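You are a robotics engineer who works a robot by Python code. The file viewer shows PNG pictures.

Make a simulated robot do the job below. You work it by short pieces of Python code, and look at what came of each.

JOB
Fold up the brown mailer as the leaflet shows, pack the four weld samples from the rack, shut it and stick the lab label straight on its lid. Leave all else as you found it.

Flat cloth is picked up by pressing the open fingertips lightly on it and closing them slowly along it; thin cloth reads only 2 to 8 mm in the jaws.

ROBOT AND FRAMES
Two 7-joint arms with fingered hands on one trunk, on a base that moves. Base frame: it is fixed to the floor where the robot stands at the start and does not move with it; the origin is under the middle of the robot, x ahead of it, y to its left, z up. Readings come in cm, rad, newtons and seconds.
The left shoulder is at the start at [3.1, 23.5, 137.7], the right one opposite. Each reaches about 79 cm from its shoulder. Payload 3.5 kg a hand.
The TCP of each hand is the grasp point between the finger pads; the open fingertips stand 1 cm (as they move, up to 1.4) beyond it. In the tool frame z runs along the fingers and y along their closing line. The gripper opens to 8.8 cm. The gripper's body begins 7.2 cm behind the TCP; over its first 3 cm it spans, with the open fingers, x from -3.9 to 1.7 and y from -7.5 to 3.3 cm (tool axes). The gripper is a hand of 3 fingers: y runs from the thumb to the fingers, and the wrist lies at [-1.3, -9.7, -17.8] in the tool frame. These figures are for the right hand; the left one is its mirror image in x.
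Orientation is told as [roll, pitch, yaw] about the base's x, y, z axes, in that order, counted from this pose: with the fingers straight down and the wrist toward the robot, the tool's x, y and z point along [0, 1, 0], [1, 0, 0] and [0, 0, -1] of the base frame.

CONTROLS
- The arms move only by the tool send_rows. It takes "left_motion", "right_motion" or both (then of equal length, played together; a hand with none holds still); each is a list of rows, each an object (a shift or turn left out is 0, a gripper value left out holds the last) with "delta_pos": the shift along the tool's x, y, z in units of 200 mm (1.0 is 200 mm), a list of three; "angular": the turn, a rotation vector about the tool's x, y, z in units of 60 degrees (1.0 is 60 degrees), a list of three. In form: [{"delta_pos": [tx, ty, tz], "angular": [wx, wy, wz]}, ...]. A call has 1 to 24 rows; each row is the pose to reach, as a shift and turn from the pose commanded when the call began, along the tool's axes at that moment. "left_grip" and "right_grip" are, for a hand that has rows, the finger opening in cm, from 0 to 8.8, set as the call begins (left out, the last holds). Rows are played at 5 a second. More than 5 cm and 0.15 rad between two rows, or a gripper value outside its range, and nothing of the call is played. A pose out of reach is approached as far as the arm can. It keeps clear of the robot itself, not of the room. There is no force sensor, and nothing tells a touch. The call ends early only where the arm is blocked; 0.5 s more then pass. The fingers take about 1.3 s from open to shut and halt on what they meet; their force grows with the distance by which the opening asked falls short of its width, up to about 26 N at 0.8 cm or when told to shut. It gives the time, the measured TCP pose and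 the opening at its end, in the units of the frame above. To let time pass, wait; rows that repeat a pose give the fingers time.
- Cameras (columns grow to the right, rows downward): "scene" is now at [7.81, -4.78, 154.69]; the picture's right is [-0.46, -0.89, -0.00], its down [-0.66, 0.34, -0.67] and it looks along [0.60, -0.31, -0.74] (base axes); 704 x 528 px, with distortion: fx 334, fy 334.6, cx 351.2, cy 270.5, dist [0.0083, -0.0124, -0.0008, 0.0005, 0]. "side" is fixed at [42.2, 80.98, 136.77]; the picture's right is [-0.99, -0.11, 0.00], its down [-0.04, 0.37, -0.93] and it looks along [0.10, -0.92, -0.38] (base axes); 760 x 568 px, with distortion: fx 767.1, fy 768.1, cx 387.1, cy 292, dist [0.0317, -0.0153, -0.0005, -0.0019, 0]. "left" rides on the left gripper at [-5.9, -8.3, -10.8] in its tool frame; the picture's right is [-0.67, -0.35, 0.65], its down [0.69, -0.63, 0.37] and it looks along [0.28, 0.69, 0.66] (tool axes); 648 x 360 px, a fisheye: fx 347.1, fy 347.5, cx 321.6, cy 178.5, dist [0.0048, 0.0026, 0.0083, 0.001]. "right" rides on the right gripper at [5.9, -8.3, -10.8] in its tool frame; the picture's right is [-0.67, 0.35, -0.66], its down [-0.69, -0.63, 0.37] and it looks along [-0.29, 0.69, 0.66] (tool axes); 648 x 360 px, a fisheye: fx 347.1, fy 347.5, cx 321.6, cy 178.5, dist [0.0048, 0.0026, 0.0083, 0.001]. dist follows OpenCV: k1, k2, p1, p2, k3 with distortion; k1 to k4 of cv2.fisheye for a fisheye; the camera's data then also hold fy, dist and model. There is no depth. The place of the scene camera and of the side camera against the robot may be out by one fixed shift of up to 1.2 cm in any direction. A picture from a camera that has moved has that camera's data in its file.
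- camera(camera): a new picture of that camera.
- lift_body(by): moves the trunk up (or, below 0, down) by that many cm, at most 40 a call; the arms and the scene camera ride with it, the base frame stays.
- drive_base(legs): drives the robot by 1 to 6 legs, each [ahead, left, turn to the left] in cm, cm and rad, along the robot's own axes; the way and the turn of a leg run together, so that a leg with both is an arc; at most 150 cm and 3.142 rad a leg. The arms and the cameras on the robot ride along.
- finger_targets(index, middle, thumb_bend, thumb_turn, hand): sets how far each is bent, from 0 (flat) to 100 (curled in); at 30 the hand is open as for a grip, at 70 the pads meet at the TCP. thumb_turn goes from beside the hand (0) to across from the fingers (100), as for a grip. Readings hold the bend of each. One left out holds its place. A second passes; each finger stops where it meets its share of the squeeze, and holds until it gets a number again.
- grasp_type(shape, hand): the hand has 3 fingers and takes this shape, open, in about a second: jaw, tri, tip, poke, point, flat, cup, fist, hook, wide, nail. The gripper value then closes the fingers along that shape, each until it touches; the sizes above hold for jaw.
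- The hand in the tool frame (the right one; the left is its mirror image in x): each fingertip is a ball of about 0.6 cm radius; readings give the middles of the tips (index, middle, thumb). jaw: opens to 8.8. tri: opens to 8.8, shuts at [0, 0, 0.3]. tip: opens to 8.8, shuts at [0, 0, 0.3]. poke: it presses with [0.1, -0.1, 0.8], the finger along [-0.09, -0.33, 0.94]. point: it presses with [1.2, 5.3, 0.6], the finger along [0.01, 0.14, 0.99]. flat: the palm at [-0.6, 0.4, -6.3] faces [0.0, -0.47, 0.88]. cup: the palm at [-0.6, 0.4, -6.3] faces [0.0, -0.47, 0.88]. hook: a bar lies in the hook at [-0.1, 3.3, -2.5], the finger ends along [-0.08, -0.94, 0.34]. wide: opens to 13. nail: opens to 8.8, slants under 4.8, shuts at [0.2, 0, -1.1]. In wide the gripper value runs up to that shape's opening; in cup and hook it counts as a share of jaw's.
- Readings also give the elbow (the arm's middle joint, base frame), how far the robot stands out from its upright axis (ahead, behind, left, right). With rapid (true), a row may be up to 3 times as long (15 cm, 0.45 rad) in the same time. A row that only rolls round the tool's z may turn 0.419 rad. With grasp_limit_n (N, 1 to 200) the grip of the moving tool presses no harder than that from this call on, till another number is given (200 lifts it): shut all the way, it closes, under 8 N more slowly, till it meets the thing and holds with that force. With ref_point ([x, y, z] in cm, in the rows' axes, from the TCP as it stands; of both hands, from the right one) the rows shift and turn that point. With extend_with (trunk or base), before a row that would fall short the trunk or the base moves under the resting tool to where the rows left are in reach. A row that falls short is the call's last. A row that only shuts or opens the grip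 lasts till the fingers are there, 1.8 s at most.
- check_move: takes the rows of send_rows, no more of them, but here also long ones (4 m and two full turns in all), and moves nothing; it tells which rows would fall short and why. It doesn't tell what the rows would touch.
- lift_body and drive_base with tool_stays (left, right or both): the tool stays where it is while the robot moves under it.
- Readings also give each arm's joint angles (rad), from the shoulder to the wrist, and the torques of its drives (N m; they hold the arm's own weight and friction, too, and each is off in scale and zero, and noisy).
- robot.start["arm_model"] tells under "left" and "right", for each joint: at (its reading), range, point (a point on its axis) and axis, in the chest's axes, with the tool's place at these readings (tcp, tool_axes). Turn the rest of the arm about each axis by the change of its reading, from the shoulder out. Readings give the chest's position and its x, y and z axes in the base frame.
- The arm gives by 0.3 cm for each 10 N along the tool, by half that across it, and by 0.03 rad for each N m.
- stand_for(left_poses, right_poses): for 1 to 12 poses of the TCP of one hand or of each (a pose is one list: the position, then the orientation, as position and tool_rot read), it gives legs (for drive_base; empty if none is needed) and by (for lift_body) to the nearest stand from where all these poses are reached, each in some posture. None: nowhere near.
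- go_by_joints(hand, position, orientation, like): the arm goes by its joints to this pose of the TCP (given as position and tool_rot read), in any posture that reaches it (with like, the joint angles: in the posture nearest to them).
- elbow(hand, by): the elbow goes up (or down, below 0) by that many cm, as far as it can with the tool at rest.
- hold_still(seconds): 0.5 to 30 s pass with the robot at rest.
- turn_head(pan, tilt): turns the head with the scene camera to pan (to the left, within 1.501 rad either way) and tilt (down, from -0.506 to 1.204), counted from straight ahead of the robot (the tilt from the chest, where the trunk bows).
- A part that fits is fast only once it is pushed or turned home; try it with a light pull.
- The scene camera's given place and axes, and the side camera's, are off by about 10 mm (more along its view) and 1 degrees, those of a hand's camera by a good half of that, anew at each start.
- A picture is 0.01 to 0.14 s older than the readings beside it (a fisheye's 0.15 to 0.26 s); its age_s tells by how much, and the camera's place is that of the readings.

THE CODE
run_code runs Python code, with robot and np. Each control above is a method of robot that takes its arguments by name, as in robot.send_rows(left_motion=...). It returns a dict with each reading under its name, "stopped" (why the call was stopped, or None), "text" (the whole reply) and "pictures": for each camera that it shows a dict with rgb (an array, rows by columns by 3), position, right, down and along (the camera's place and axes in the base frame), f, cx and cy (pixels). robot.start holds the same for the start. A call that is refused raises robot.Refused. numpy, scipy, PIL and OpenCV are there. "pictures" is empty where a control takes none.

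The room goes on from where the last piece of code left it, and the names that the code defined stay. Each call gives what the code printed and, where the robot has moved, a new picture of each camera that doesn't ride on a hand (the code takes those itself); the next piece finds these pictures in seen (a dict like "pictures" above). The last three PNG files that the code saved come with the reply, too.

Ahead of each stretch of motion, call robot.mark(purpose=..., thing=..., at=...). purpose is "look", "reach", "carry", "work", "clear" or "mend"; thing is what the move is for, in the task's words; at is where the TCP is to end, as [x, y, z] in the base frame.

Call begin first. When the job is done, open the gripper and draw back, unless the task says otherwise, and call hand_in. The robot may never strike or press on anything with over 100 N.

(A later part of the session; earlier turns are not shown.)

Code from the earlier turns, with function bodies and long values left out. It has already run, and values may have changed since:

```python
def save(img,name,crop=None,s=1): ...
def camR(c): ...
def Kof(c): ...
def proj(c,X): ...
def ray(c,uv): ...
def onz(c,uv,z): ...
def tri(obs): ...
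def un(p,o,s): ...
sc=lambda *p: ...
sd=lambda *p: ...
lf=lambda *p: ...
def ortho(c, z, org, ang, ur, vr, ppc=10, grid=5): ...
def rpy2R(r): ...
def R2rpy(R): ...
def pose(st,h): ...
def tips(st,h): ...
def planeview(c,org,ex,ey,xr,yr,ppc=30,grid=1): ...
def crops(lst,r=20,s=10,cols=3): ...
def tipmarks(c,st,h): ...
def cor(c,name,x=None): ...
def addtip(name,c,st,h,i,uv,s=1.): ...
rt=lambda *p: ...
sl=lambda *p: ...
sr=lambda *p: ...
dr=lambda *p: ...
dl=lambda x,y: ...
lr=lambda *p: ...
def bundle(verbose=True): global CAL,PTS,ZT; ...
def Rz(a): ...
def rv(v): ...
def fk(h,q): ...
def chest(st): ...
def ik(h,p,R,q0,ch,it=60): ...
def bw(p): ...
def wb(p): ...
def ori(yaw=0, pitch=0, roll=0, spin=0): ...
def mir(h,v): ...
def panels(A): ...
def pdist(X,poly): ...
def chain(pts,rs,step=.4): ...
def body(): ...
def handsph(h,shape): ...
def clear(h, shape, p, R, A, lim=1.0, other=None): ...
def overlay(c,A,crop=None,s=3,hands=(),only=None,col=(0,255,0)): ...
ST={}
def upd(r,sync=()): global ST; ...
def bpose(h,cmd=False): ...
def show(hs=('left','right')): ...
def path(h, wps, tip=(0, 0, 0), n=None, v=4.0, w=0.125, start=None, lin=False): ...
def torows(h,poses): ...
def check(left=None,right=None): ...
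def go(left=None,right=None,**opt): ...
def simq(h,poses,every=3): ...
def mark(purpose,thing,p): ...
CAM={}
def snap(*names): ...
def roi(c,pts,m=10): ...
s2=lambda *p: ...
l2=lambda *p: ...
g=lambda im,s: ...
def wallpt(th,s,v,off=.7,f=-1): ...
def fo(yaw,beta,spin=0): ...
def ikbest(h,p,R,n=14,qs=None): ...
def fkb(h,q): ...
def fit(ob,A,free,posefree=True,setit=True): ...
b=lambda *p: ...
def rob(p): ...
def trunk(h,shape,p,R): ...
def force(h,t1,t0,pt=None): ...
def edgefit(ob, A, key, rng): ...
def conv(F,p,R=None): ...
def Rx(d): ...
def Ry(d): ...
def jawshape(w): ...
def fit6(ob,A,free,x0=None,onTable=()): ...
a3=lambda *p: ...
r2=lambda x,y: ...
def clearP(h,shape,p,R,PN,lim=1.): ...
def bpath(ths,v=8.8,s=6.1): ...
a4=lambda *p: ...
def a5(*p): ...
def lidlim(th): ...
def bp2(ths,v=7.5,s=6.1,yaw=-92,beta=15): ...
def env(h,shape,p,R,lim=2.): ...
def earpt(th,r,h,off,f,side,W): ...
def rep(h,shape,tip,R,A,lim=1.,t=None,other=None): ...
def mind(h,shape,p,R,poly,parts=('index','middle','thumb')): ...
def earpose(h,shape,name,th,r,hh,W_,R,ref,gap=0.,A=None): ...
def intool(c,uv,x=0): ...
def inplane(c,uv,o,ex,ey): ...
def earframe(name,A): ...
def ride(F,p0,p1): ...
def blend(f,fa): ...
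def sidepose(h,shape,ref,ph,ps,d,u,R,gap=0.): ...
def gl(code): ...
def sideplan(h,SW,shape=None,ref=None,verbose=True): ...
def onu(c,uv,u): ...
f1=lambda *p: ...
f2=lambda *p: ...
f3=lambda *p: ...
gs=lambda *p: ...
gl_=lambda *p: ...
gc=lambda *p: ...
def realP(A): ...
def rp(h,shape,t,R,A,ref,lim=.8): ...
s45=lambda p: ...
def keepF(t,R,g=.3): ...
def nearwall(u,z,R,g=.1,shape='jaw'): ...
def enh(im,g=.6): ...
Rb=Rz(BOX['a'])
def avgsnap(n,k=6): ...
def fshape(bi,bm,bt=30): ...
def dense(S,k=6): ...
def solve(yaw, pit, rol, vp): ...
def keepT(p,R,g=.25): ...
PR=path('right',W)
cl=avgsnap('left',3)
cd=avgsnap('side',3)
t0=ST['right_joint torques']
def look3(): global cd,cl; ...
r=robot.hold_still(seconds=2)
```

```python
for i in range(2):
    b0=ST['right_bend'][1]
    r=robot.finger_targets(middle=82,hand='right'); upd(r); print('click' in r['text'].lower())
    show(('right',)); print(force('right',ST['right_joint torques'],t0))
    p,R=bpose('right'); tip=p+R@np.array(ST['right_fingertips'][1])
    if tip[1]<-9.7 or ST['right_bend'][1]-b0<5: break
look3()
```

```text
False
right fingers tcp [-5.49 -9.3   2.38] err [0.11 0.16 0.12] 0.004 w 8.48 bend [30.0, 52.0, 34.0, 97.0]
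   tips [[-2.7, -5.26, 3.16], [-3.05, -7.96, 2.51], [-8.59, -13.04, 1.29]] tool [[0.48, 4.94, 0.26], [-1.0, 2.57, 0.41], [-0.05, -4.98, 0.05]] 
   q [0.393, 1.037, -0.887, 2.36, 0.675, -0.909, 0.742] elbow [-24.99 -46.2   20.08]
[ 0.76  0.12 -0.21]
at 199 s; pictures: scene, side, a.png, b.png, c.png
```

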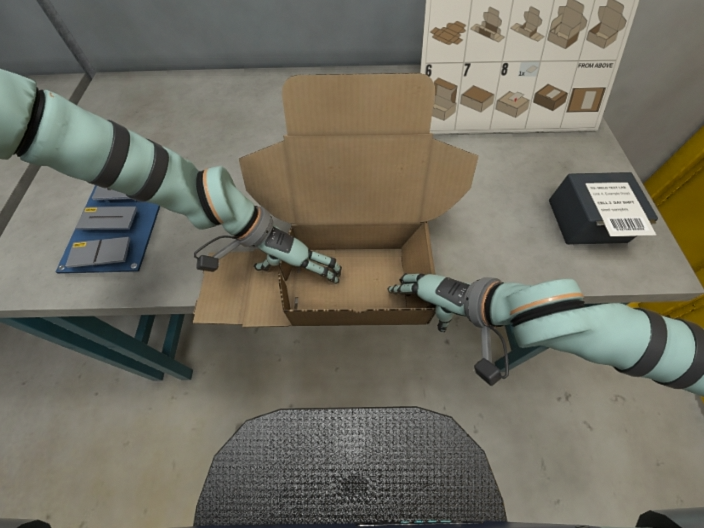

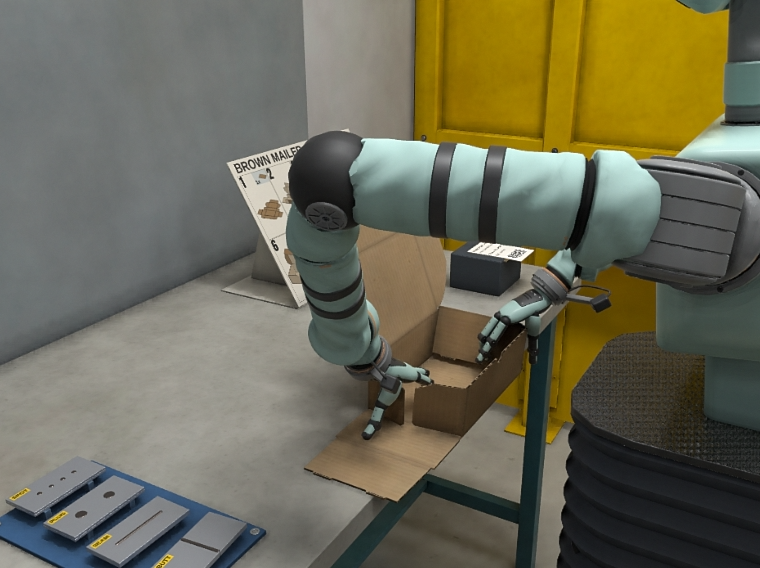

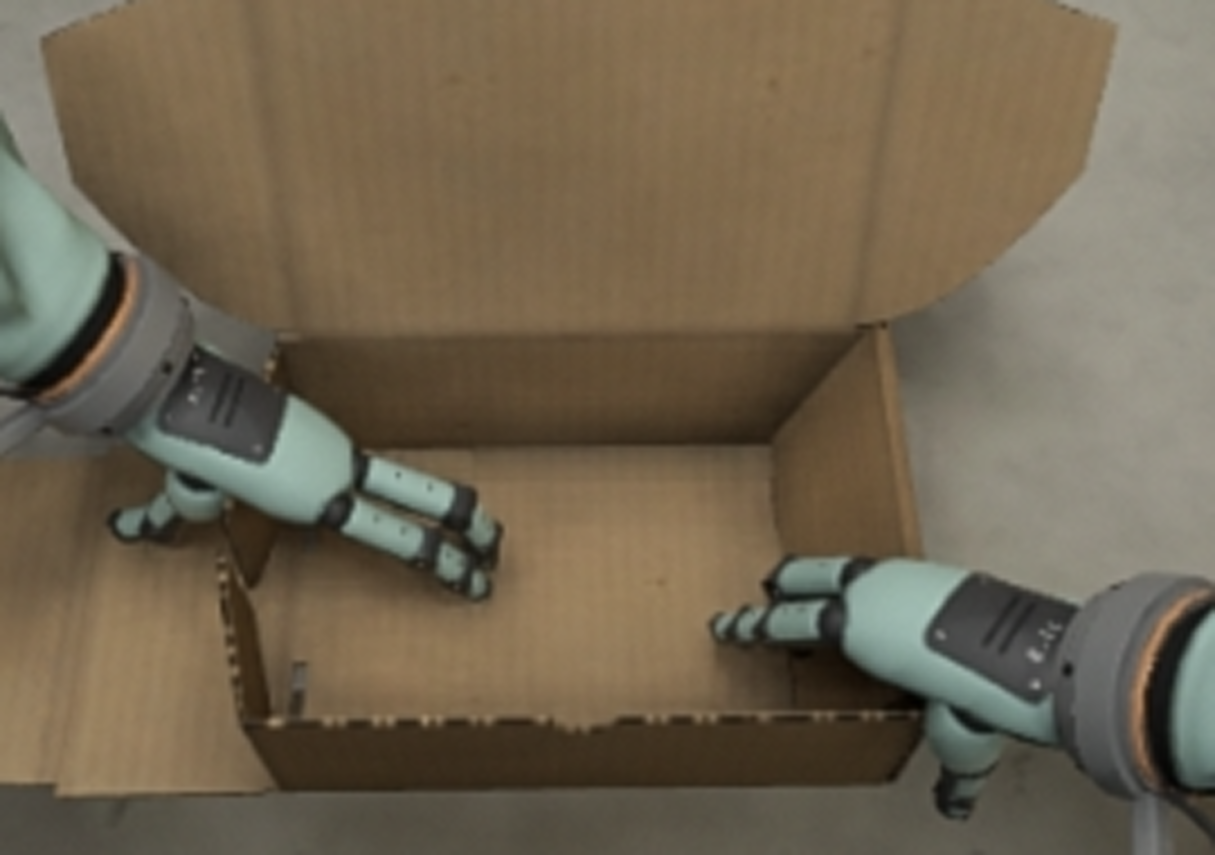

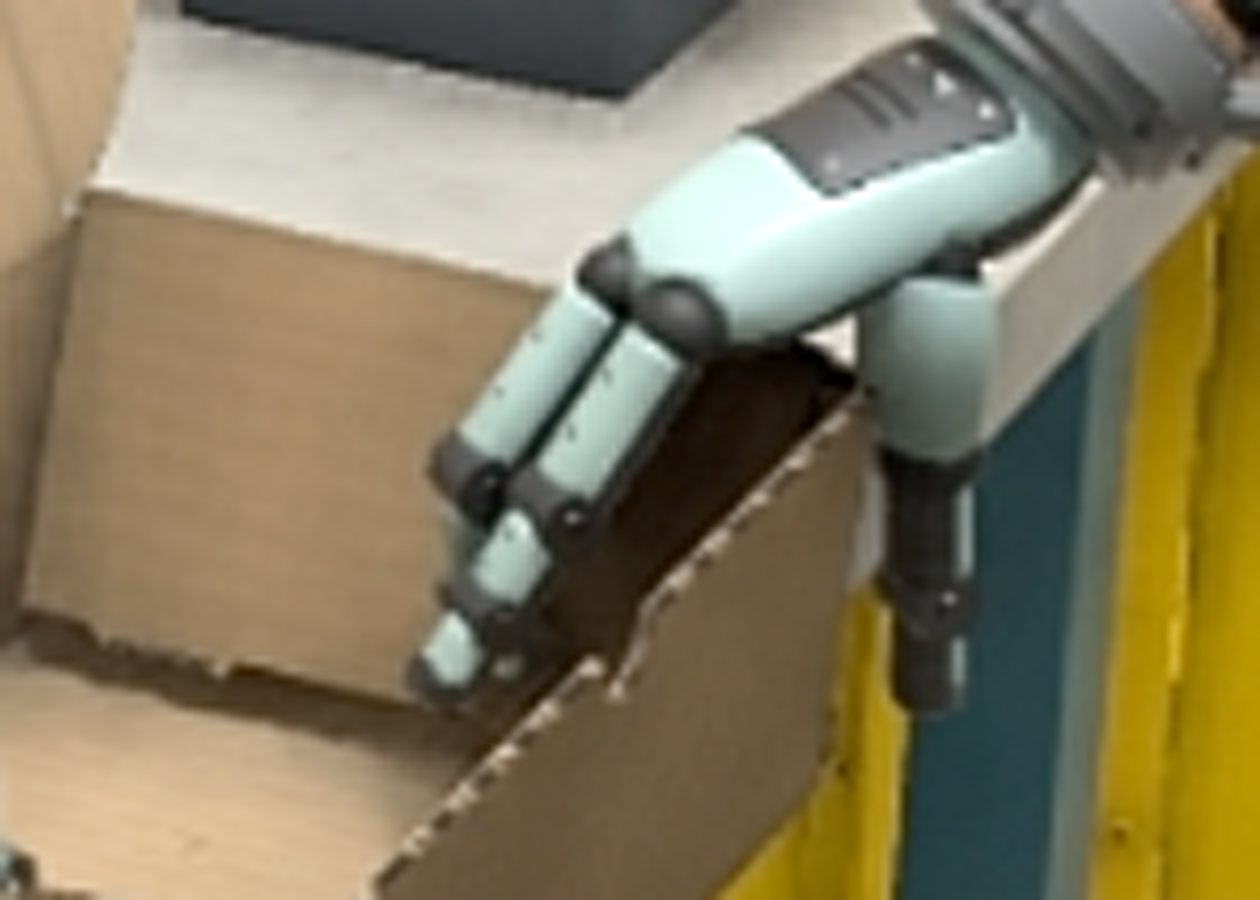

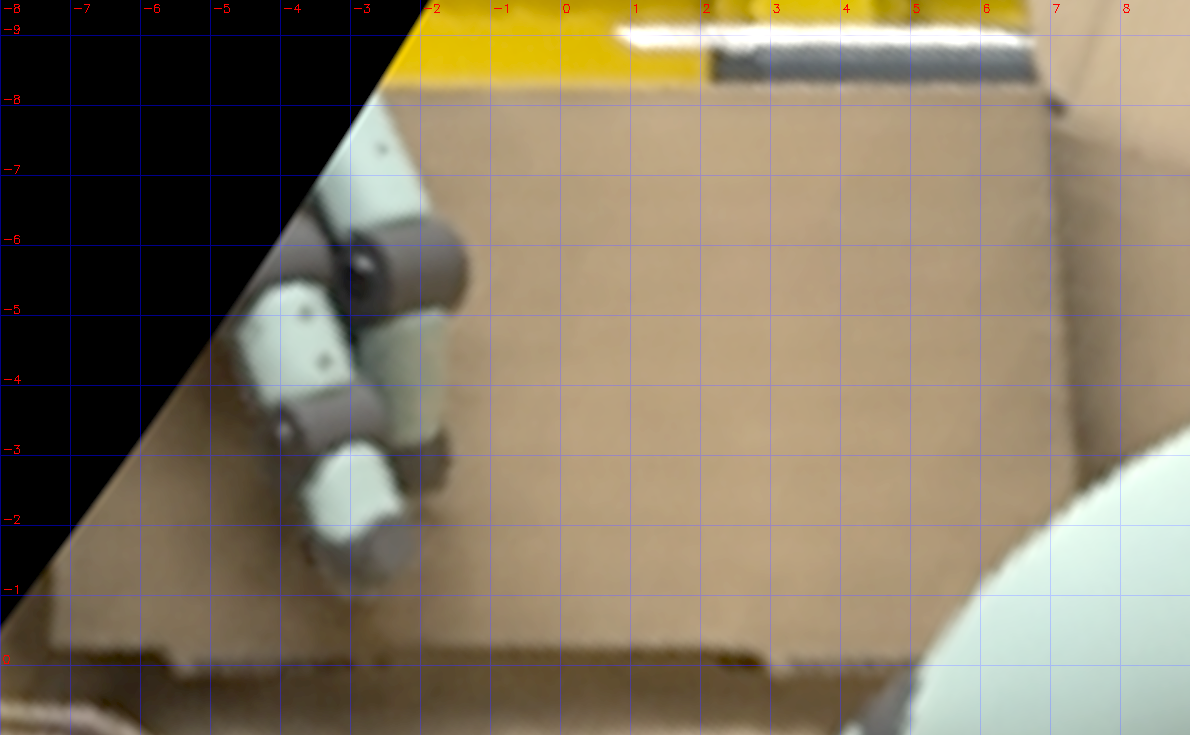

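```python
p,R=bpose('right',True)
PR=path('right',[(p+[.05,0,-.25],R,.25)])
go(right=PR,grasp_limit_n=200)
show(('right',))
r=robot.finger_targets(middle=82,hand='right'); upd(r); print('click' in r['text'].lower())
show(('right',)); print(force('right',ST['right_joint torques'],t0))
look3()
```

```text
right fingers tcp [-5.38 -9.37  2.09] err [0.17 0.09 0.08] 0.004 w 8.48 bend [30.0, 52.0, 34.0, 97.0]
   tips [[-2.59, -5.33, 2.87], [-2.95, -8.09, 2.2], [-8.48, -13.12, 1.0]] tool [[0.48, 4.94, 0.26], [-1.03, 2.52, 0.42], [-0.05, -4.98, 0.05]] 
   q [0.387, 1.035, -0.89, 2.351, 0.668, -0.899, 0.737] elbow [-24.99 -46.03  19.79]
False
right fingers tcp [-5.38 -9.38  2.07] err [0.16 0.08 0.06] 0.004 w 8.25 bend [30.0, 58.0, 33.0, 97.0]
   tips [[-2.6, -5.34, 2.86], [-3.5, -8.69, 1.94], [-8.45, -12.87, 0.79]] tool [[0.48, 4.94, 0.26], [-0.99, 1.68, 0.49], [0.09, -4.81, 0.27]] 
   q [0.387, 1.035, -0.89, 2.351, 0.668, -0.897, 0.735] elbow [-25.19 -46.28  19.82]
[-0.4  -0.71  0.54]
at 200 s; pictures: scene, side, a.png, b.png, c.png
```

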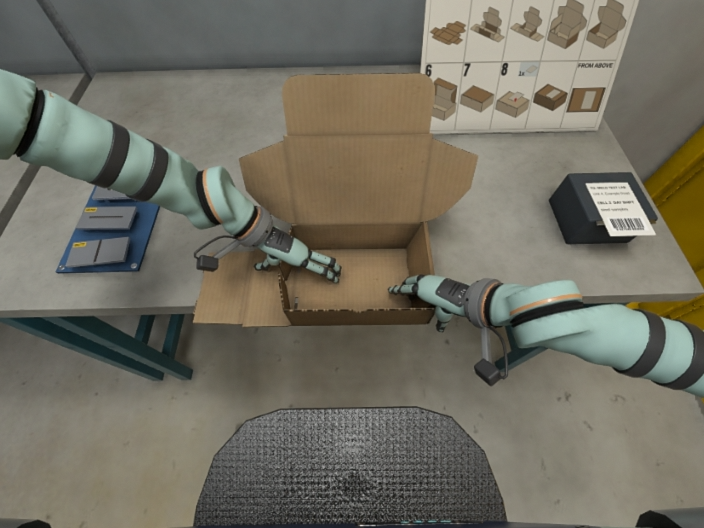

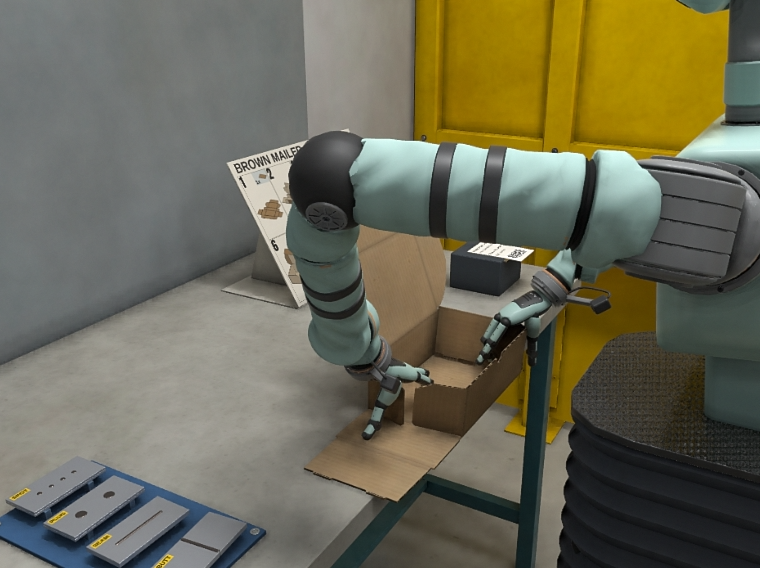

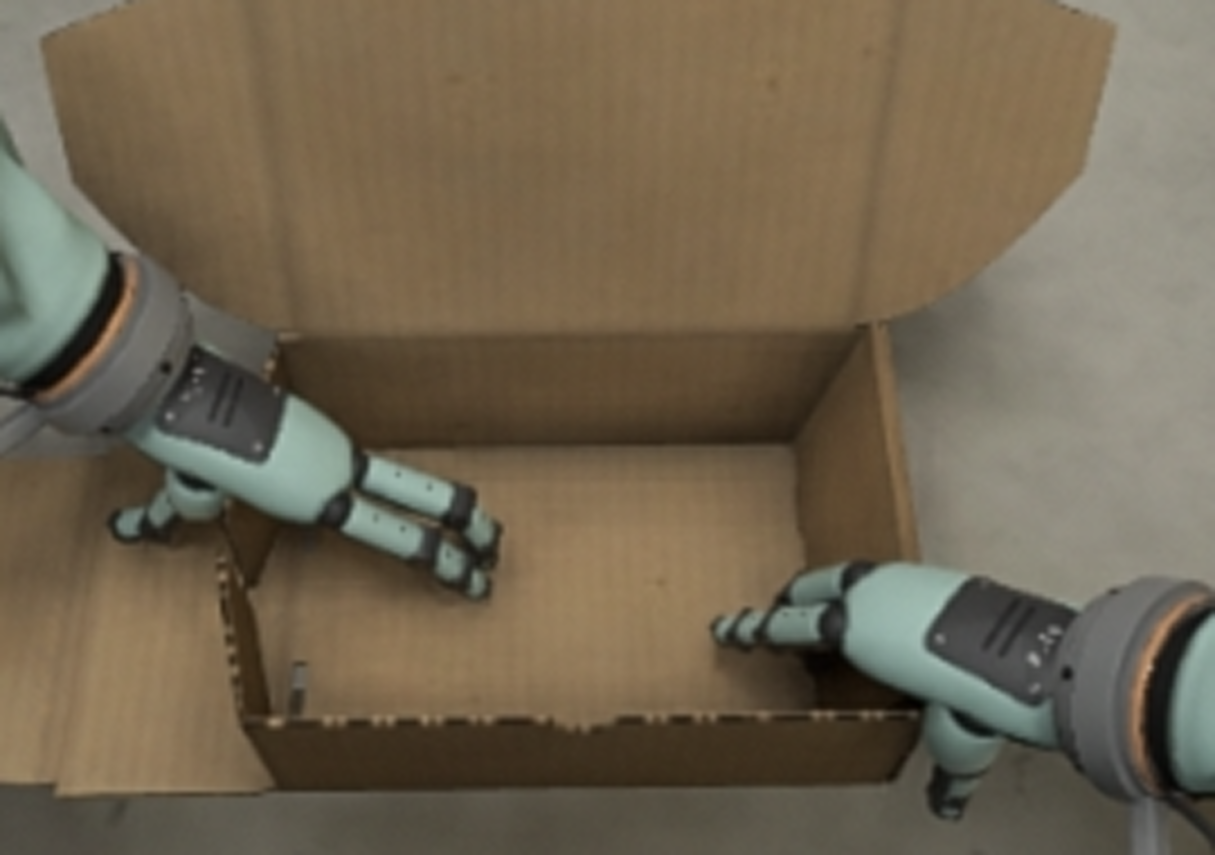

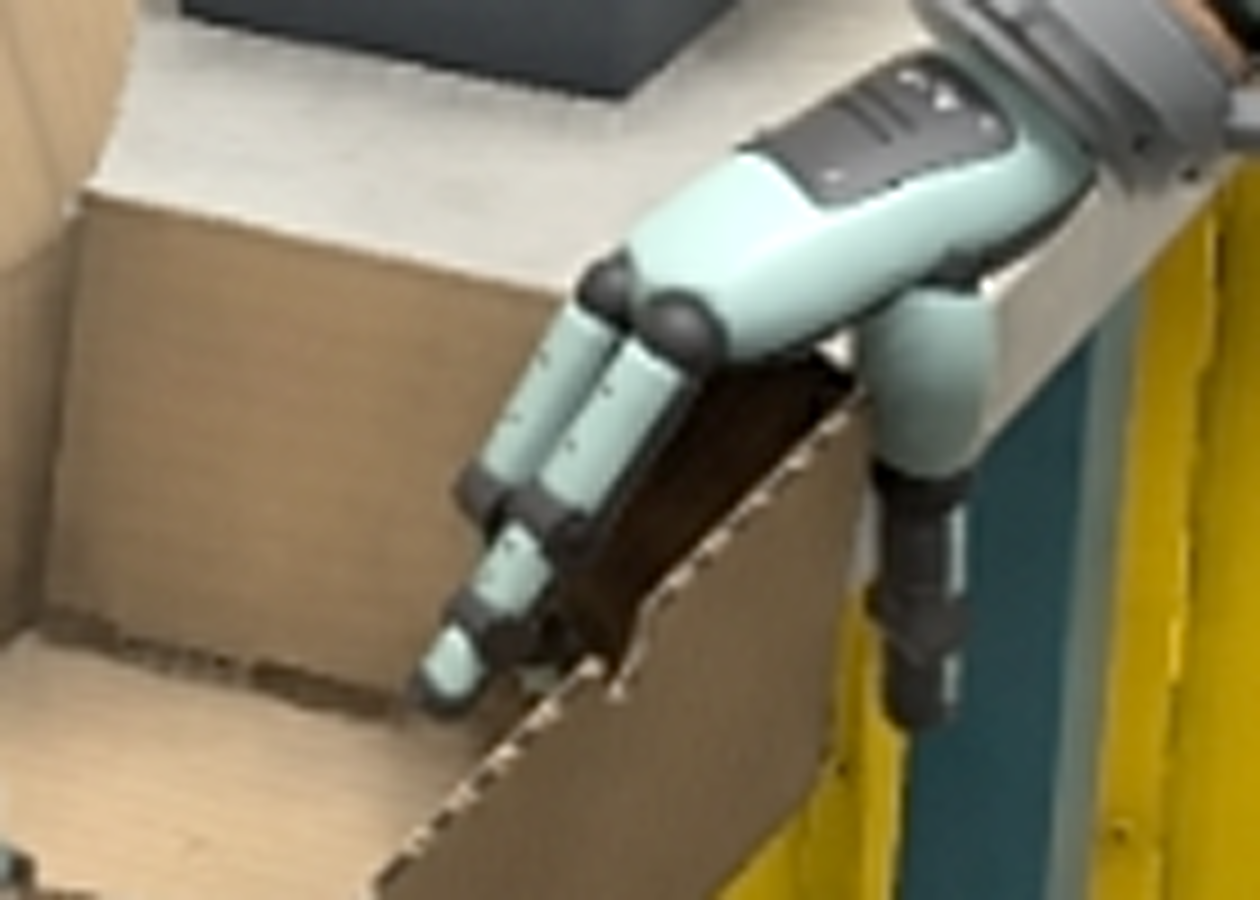

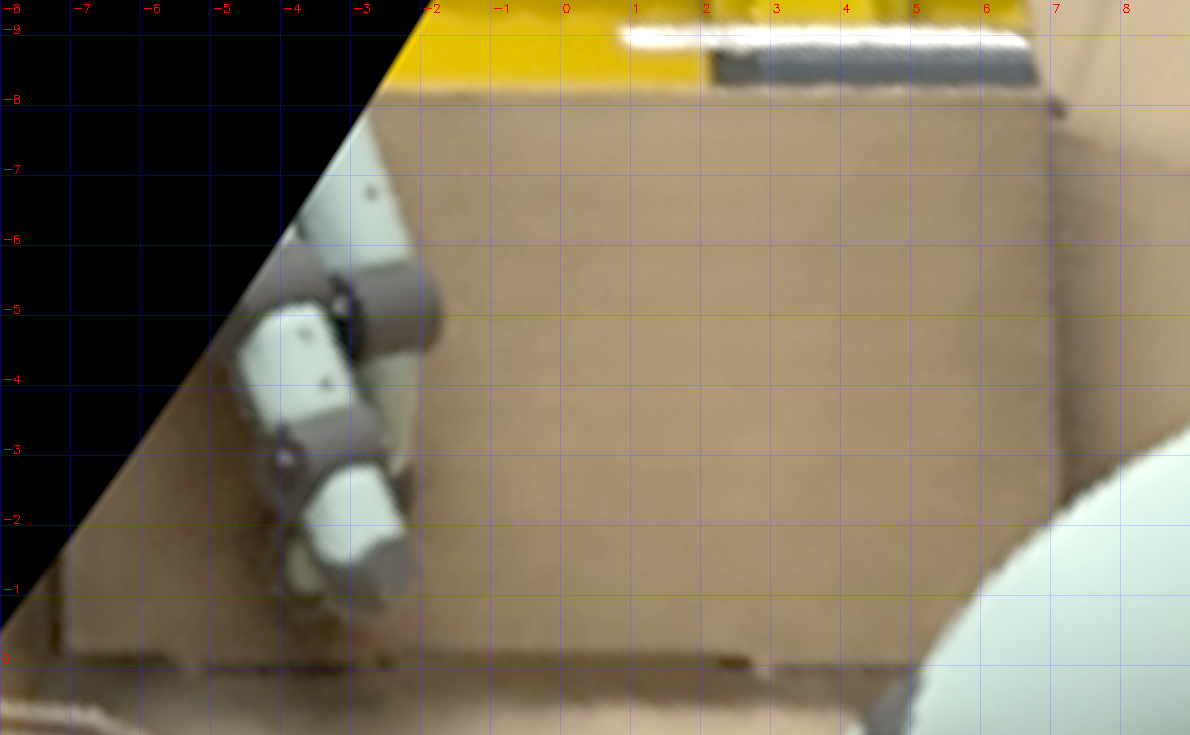

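```python
for i in range(3):
    b0=ST['right_bend'][1]
    r=robot.finger_targets(middle=84,hand='right'); upd(r); print('click' in r['text'].lower())
    p,R=bpose('right'); tip=p+R@np.array(ST['right_fingertips'][1]); print(ST['right_bend'],tip.round(2),force('right',ST['right_joint torques'],t0))
    if tip[1]<-9.8 or ST['right_bend'][1]-b0<3: break
show(('right',)); look3()
```

```text
False
[30.0, 66.0, 36.0, 97.0] [-3.99 -9.28  1.86] [-1.95 -2.54  1.3 ]
False
[30.0, 73.0, 36.0, 97.0] [-4.79 -9.88  2.2 ] [-0.15 -0.71  0.02]
right fingers tcp [-5.39 -9.43  2.2 ] err [0.16 0.03 0.19] 0.003 w 8.04 bend [30.0, 73.0, 36.0, 97.0]
   tips [[-2.61, -5.38, 2.98], [-4.79, -9.88, 2.2], [-8.48, -12.78, 0.99]] tool [[0.48, 4.94, 0.26], [-0.75, 0.04, 0.01], [0.21, -4.71, 0.23]] 
   q [0.389, 1.033, -0.89, 2.349, 0.668, -0.899, 0.735] elbow [-25.05 -46.18  19.61]
at 202 s; pictures: scene, side, a.png, b.png, c.png
```

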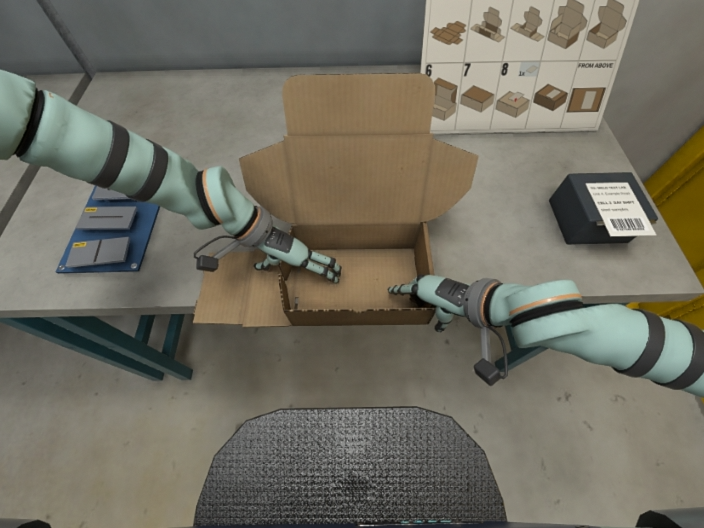

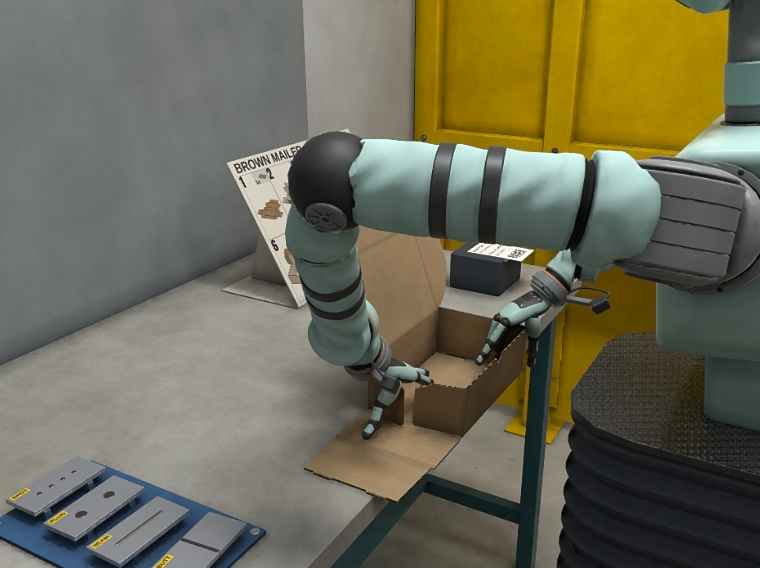

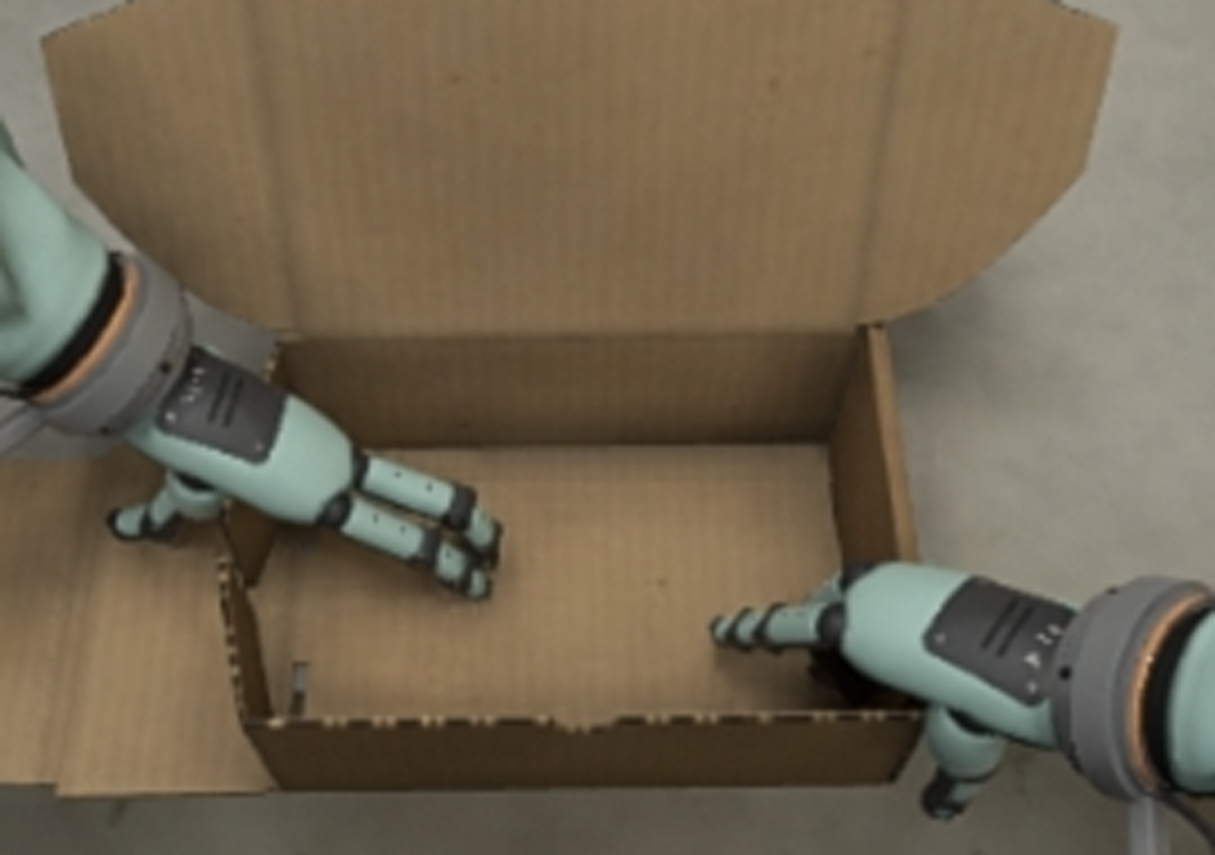

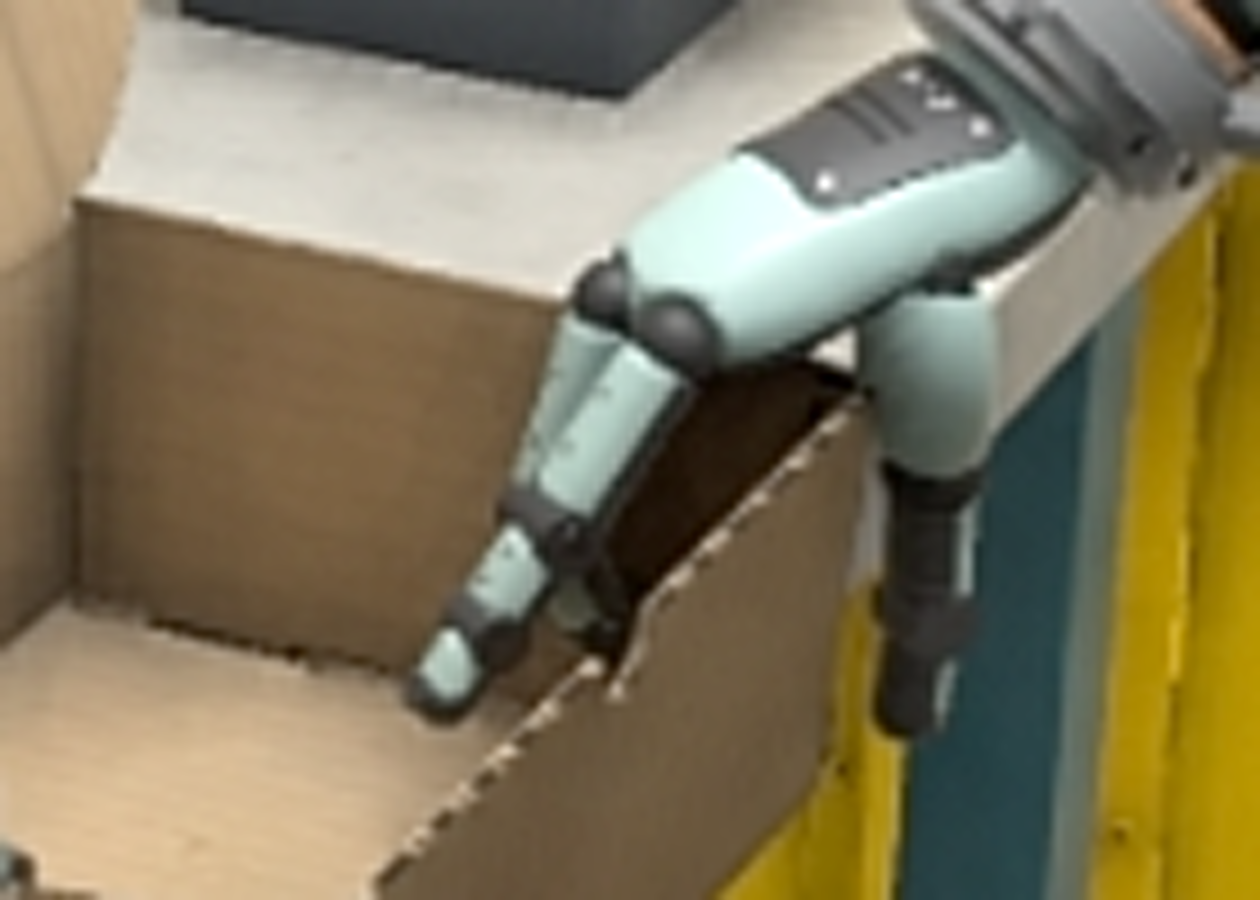

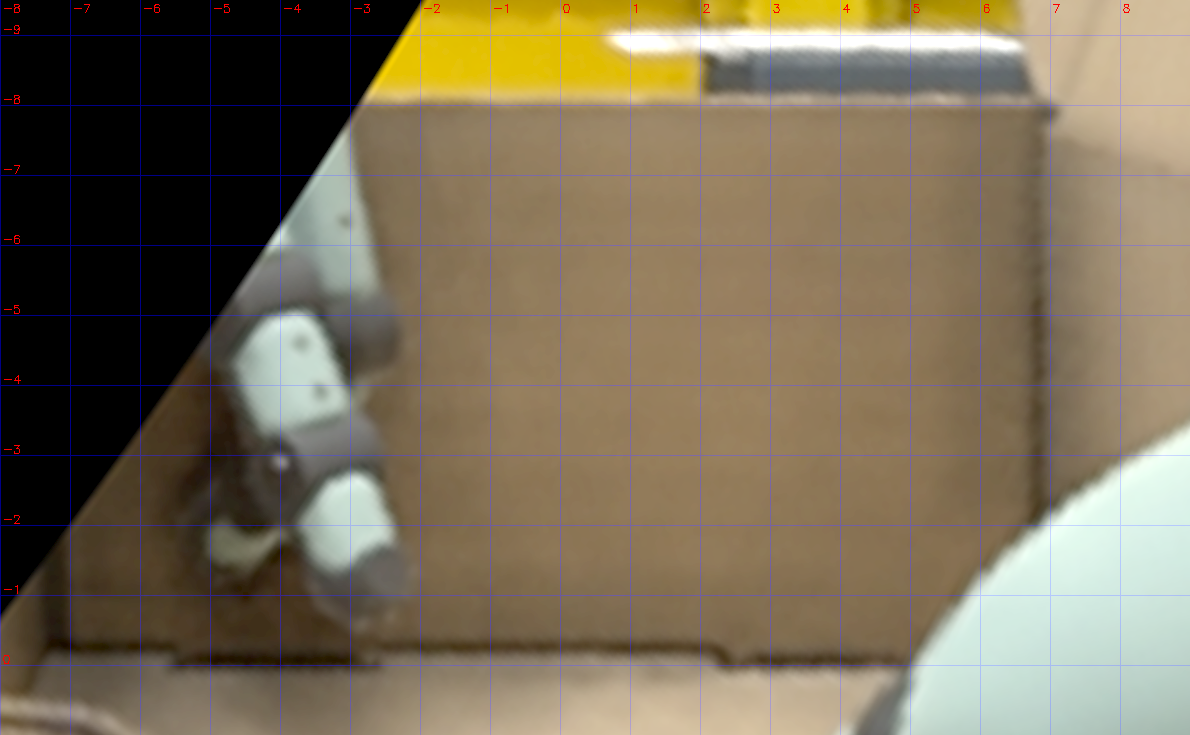

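```python
r=robot.finger_targets(middle=86,hand='right'); upd(r)
p,R=bpose('right'); tip=p+R@np.array(ST['right_fingertips'][1]); print(ST['right_bend'],tip.round(2),force('right',ST['right_joint torques'],t0))
p,R=bpose('right',True)
PR=path('right',[(p+[0,-.1,-1.3],R,.22)])
mark('work','brown mailer: press the top of the right inner wall down',PR[-1][0])
go(right=PR); print('click' in ST['text'].lower(),ST['text'][:100])
show(); print(force('right',ST['right_joint torques'],t0)); look3()
```

```text
[30.0, 75.0, 37.0, 97.0] [-4.86 -9.98  2.36] [ 0.25  1.73 -0.46]
False clock: 204.9
left_position: [49.77, -13.52, 79.76]
left_tool_rot: [0.009, -0.007, -2.154]
left_gripp
left wide tcp [ 2.1  10.89 -0.56] err [-0.25 -0.12  0.89] 0.012 w 12.97 bend [13.0, 15.0, 0.0, 100.0]
   tips [[0.36, 4.01, 0.72], [1.73, 3.72, 0.73], [3.3, 17.9, 0.65]] tool [[-0.52, 7.09, -1.24], [0.88, 7.14, -1.23], [-0.02, -7.1, -1.26]] 
   q [1.73, 0.742, -2.258, 1.684, -0.133, 0.389, 1.138] elbow [-4.2  34.78 40.15]
right fingers tcp [-5.59 -9.17  1.17] err [-0.04  0.39  0.46] 0.008 w 8.03 bend [30.0, 75.0, 37.0, 97.0]
   tips [[-2.83, -5.11, 1.98], [-5.17, -10.07, 1.59], [-8.69, -12.38, 0.0]] tool [[0.48, 4.94, 0.26], [-0.9, -0.32, -0.5], [0.33, -4.6, 0.18]] 
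   q [0.374, 1.019, -0.901, 2.325, 0.642, -0.871, 0.714] elbow [-25.16 -45.86  19.23]
[-1.3   2.98  9.8 ]
at 205 s; pictures: scene, side, a.png, b.png, c.png
```

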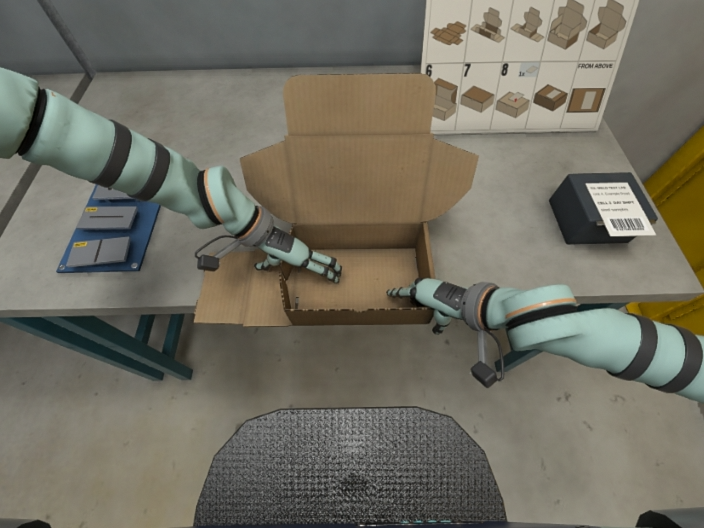

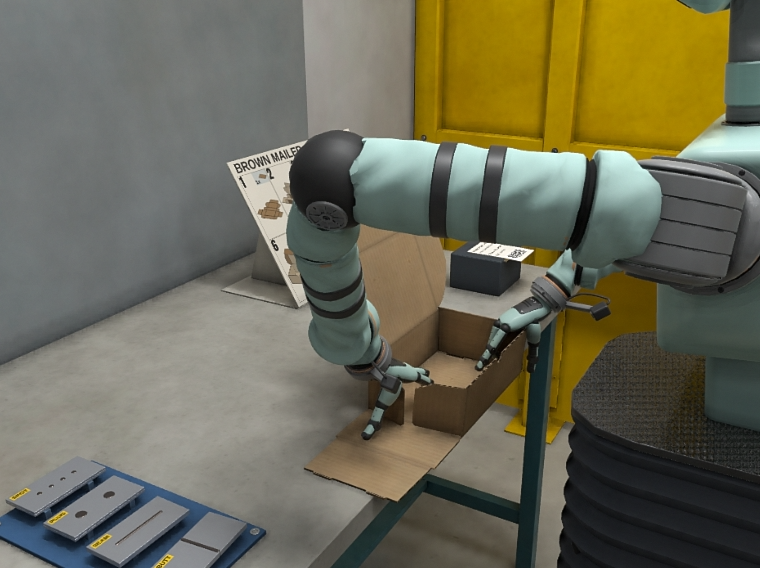

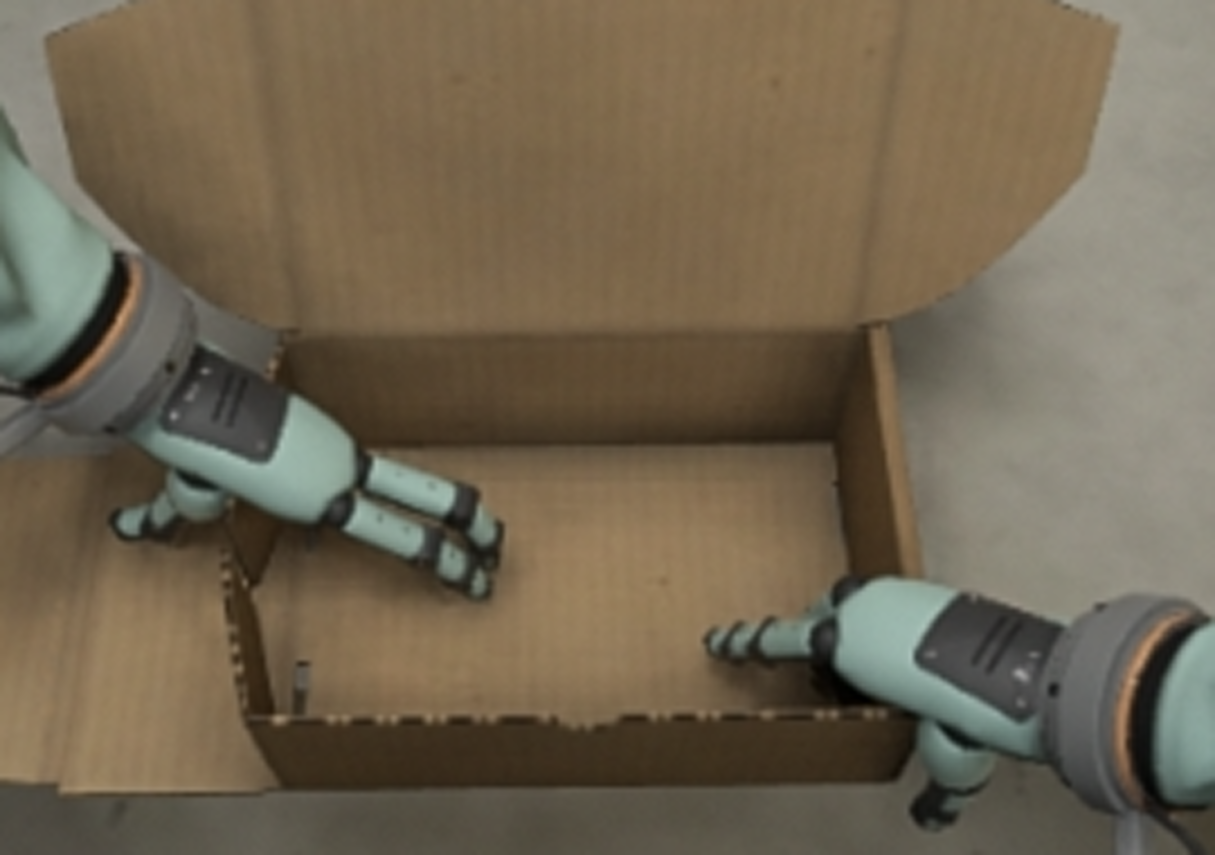

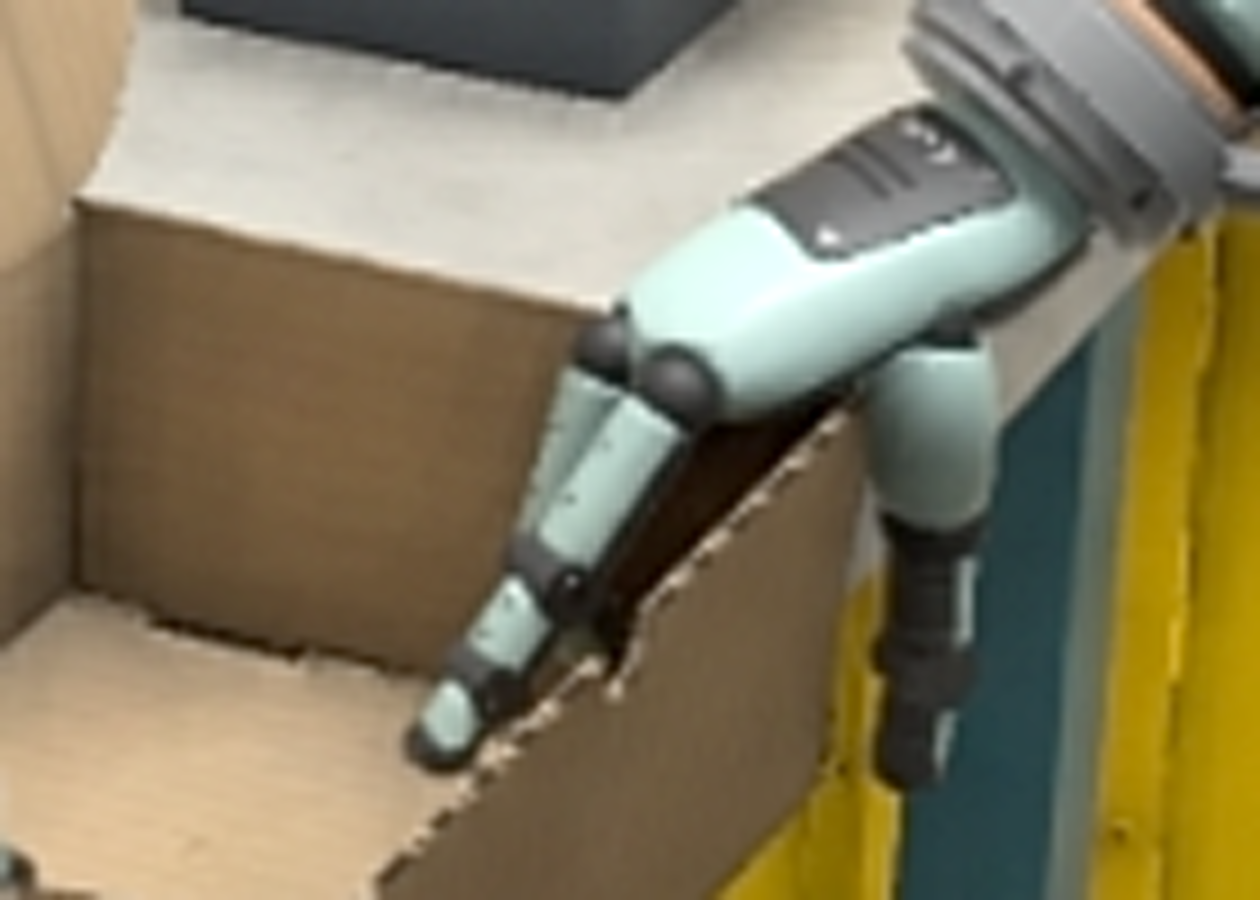

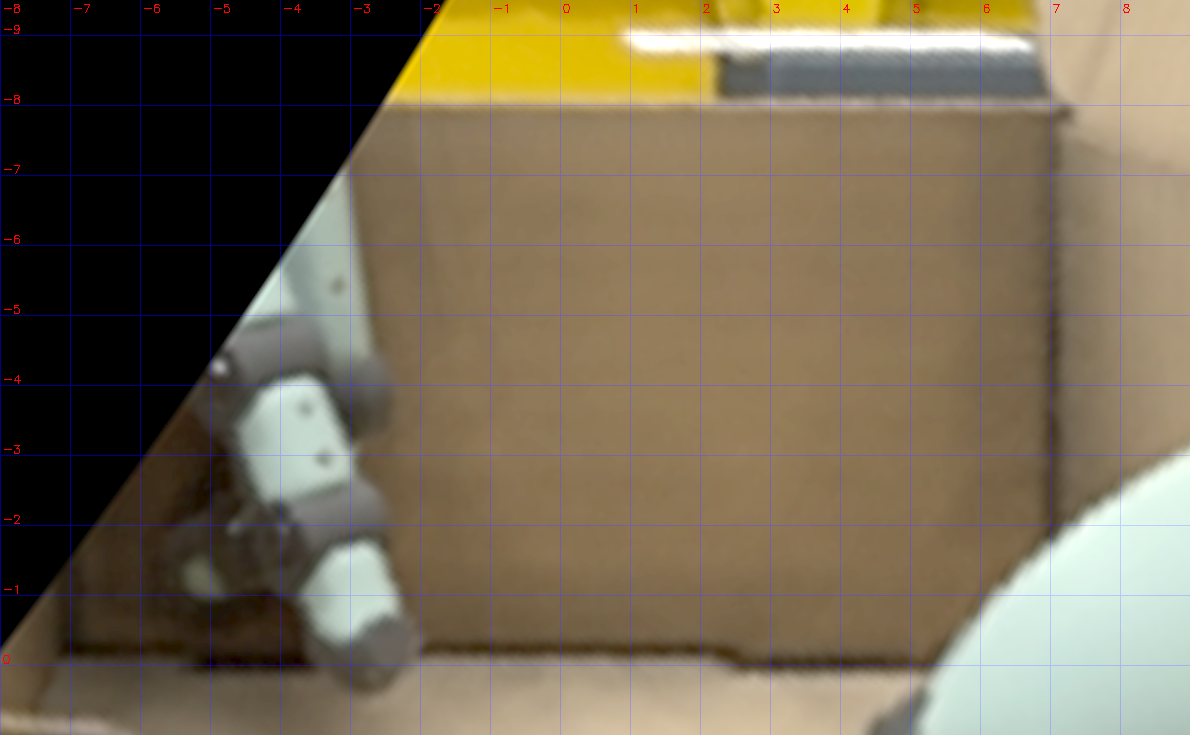

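```python
p,R=bpose('right',True)
PR=path('right',[(p+[.05,-.25,-.85],R,.22)])
mark('work','brown mailer: press the top of the right inner wall down',PR[-1][0])
go(right=PR); print('click' in ST['text'].lower(),ST['text'][:100])
show(); print(force('right',ST['right_joint torques'],t0)); look3()
```

```text
False clock: 206.4
left_position: [49.84, -13.48, 79.6]
left_tool_rot: [0.009, -0.009, -2.155]
left_grippe
left wide tcp [ 2.15 10.96 -0.72] err [-0.2  -0.06  0.73] 0.013 w 12.94 bend [13.0, 14.0, 0.0, 100.0]
   tips [[0.4, 4.08, 0.58], [1.77, 3.78, 0.41], [3.28, 17.95, 0.56]] tool [[-0.52, 7.09, -1.24], [0.88, 7.14, -1.06], [-0.09, -7.07, -1.34]] 
   q [1.728, 0.738, -2.257, 1.677, -0.133, 0.396, 1.138] elbow [-4.39 34.62 40.22]
right fingers tcp [-5.46 -9.18  0.81] err [0.04 0.63 0.95] 0.010 w 8.03 bend [30.0, 76.0, 37.0, 97.0]
   tips [[-2.71, -5.12, 1.58], [-5.07, -10.16, 1.21], [-8.57, -12.4, -0.33]] tool [[0.48, 4.94, 0.26], [-0.93, -0.41, -0.49], [0.33, -4.6, 0.18]] 
   q [0.374, 1.016, -0.904, 2.318, 0.637, -0.869, 0.707] elbow [-25.44 -45.8   19.5 ]
[-3.42  7.45 21.37]
at 206 s; pictures: scene, side, a.png, b.png, c.png
```

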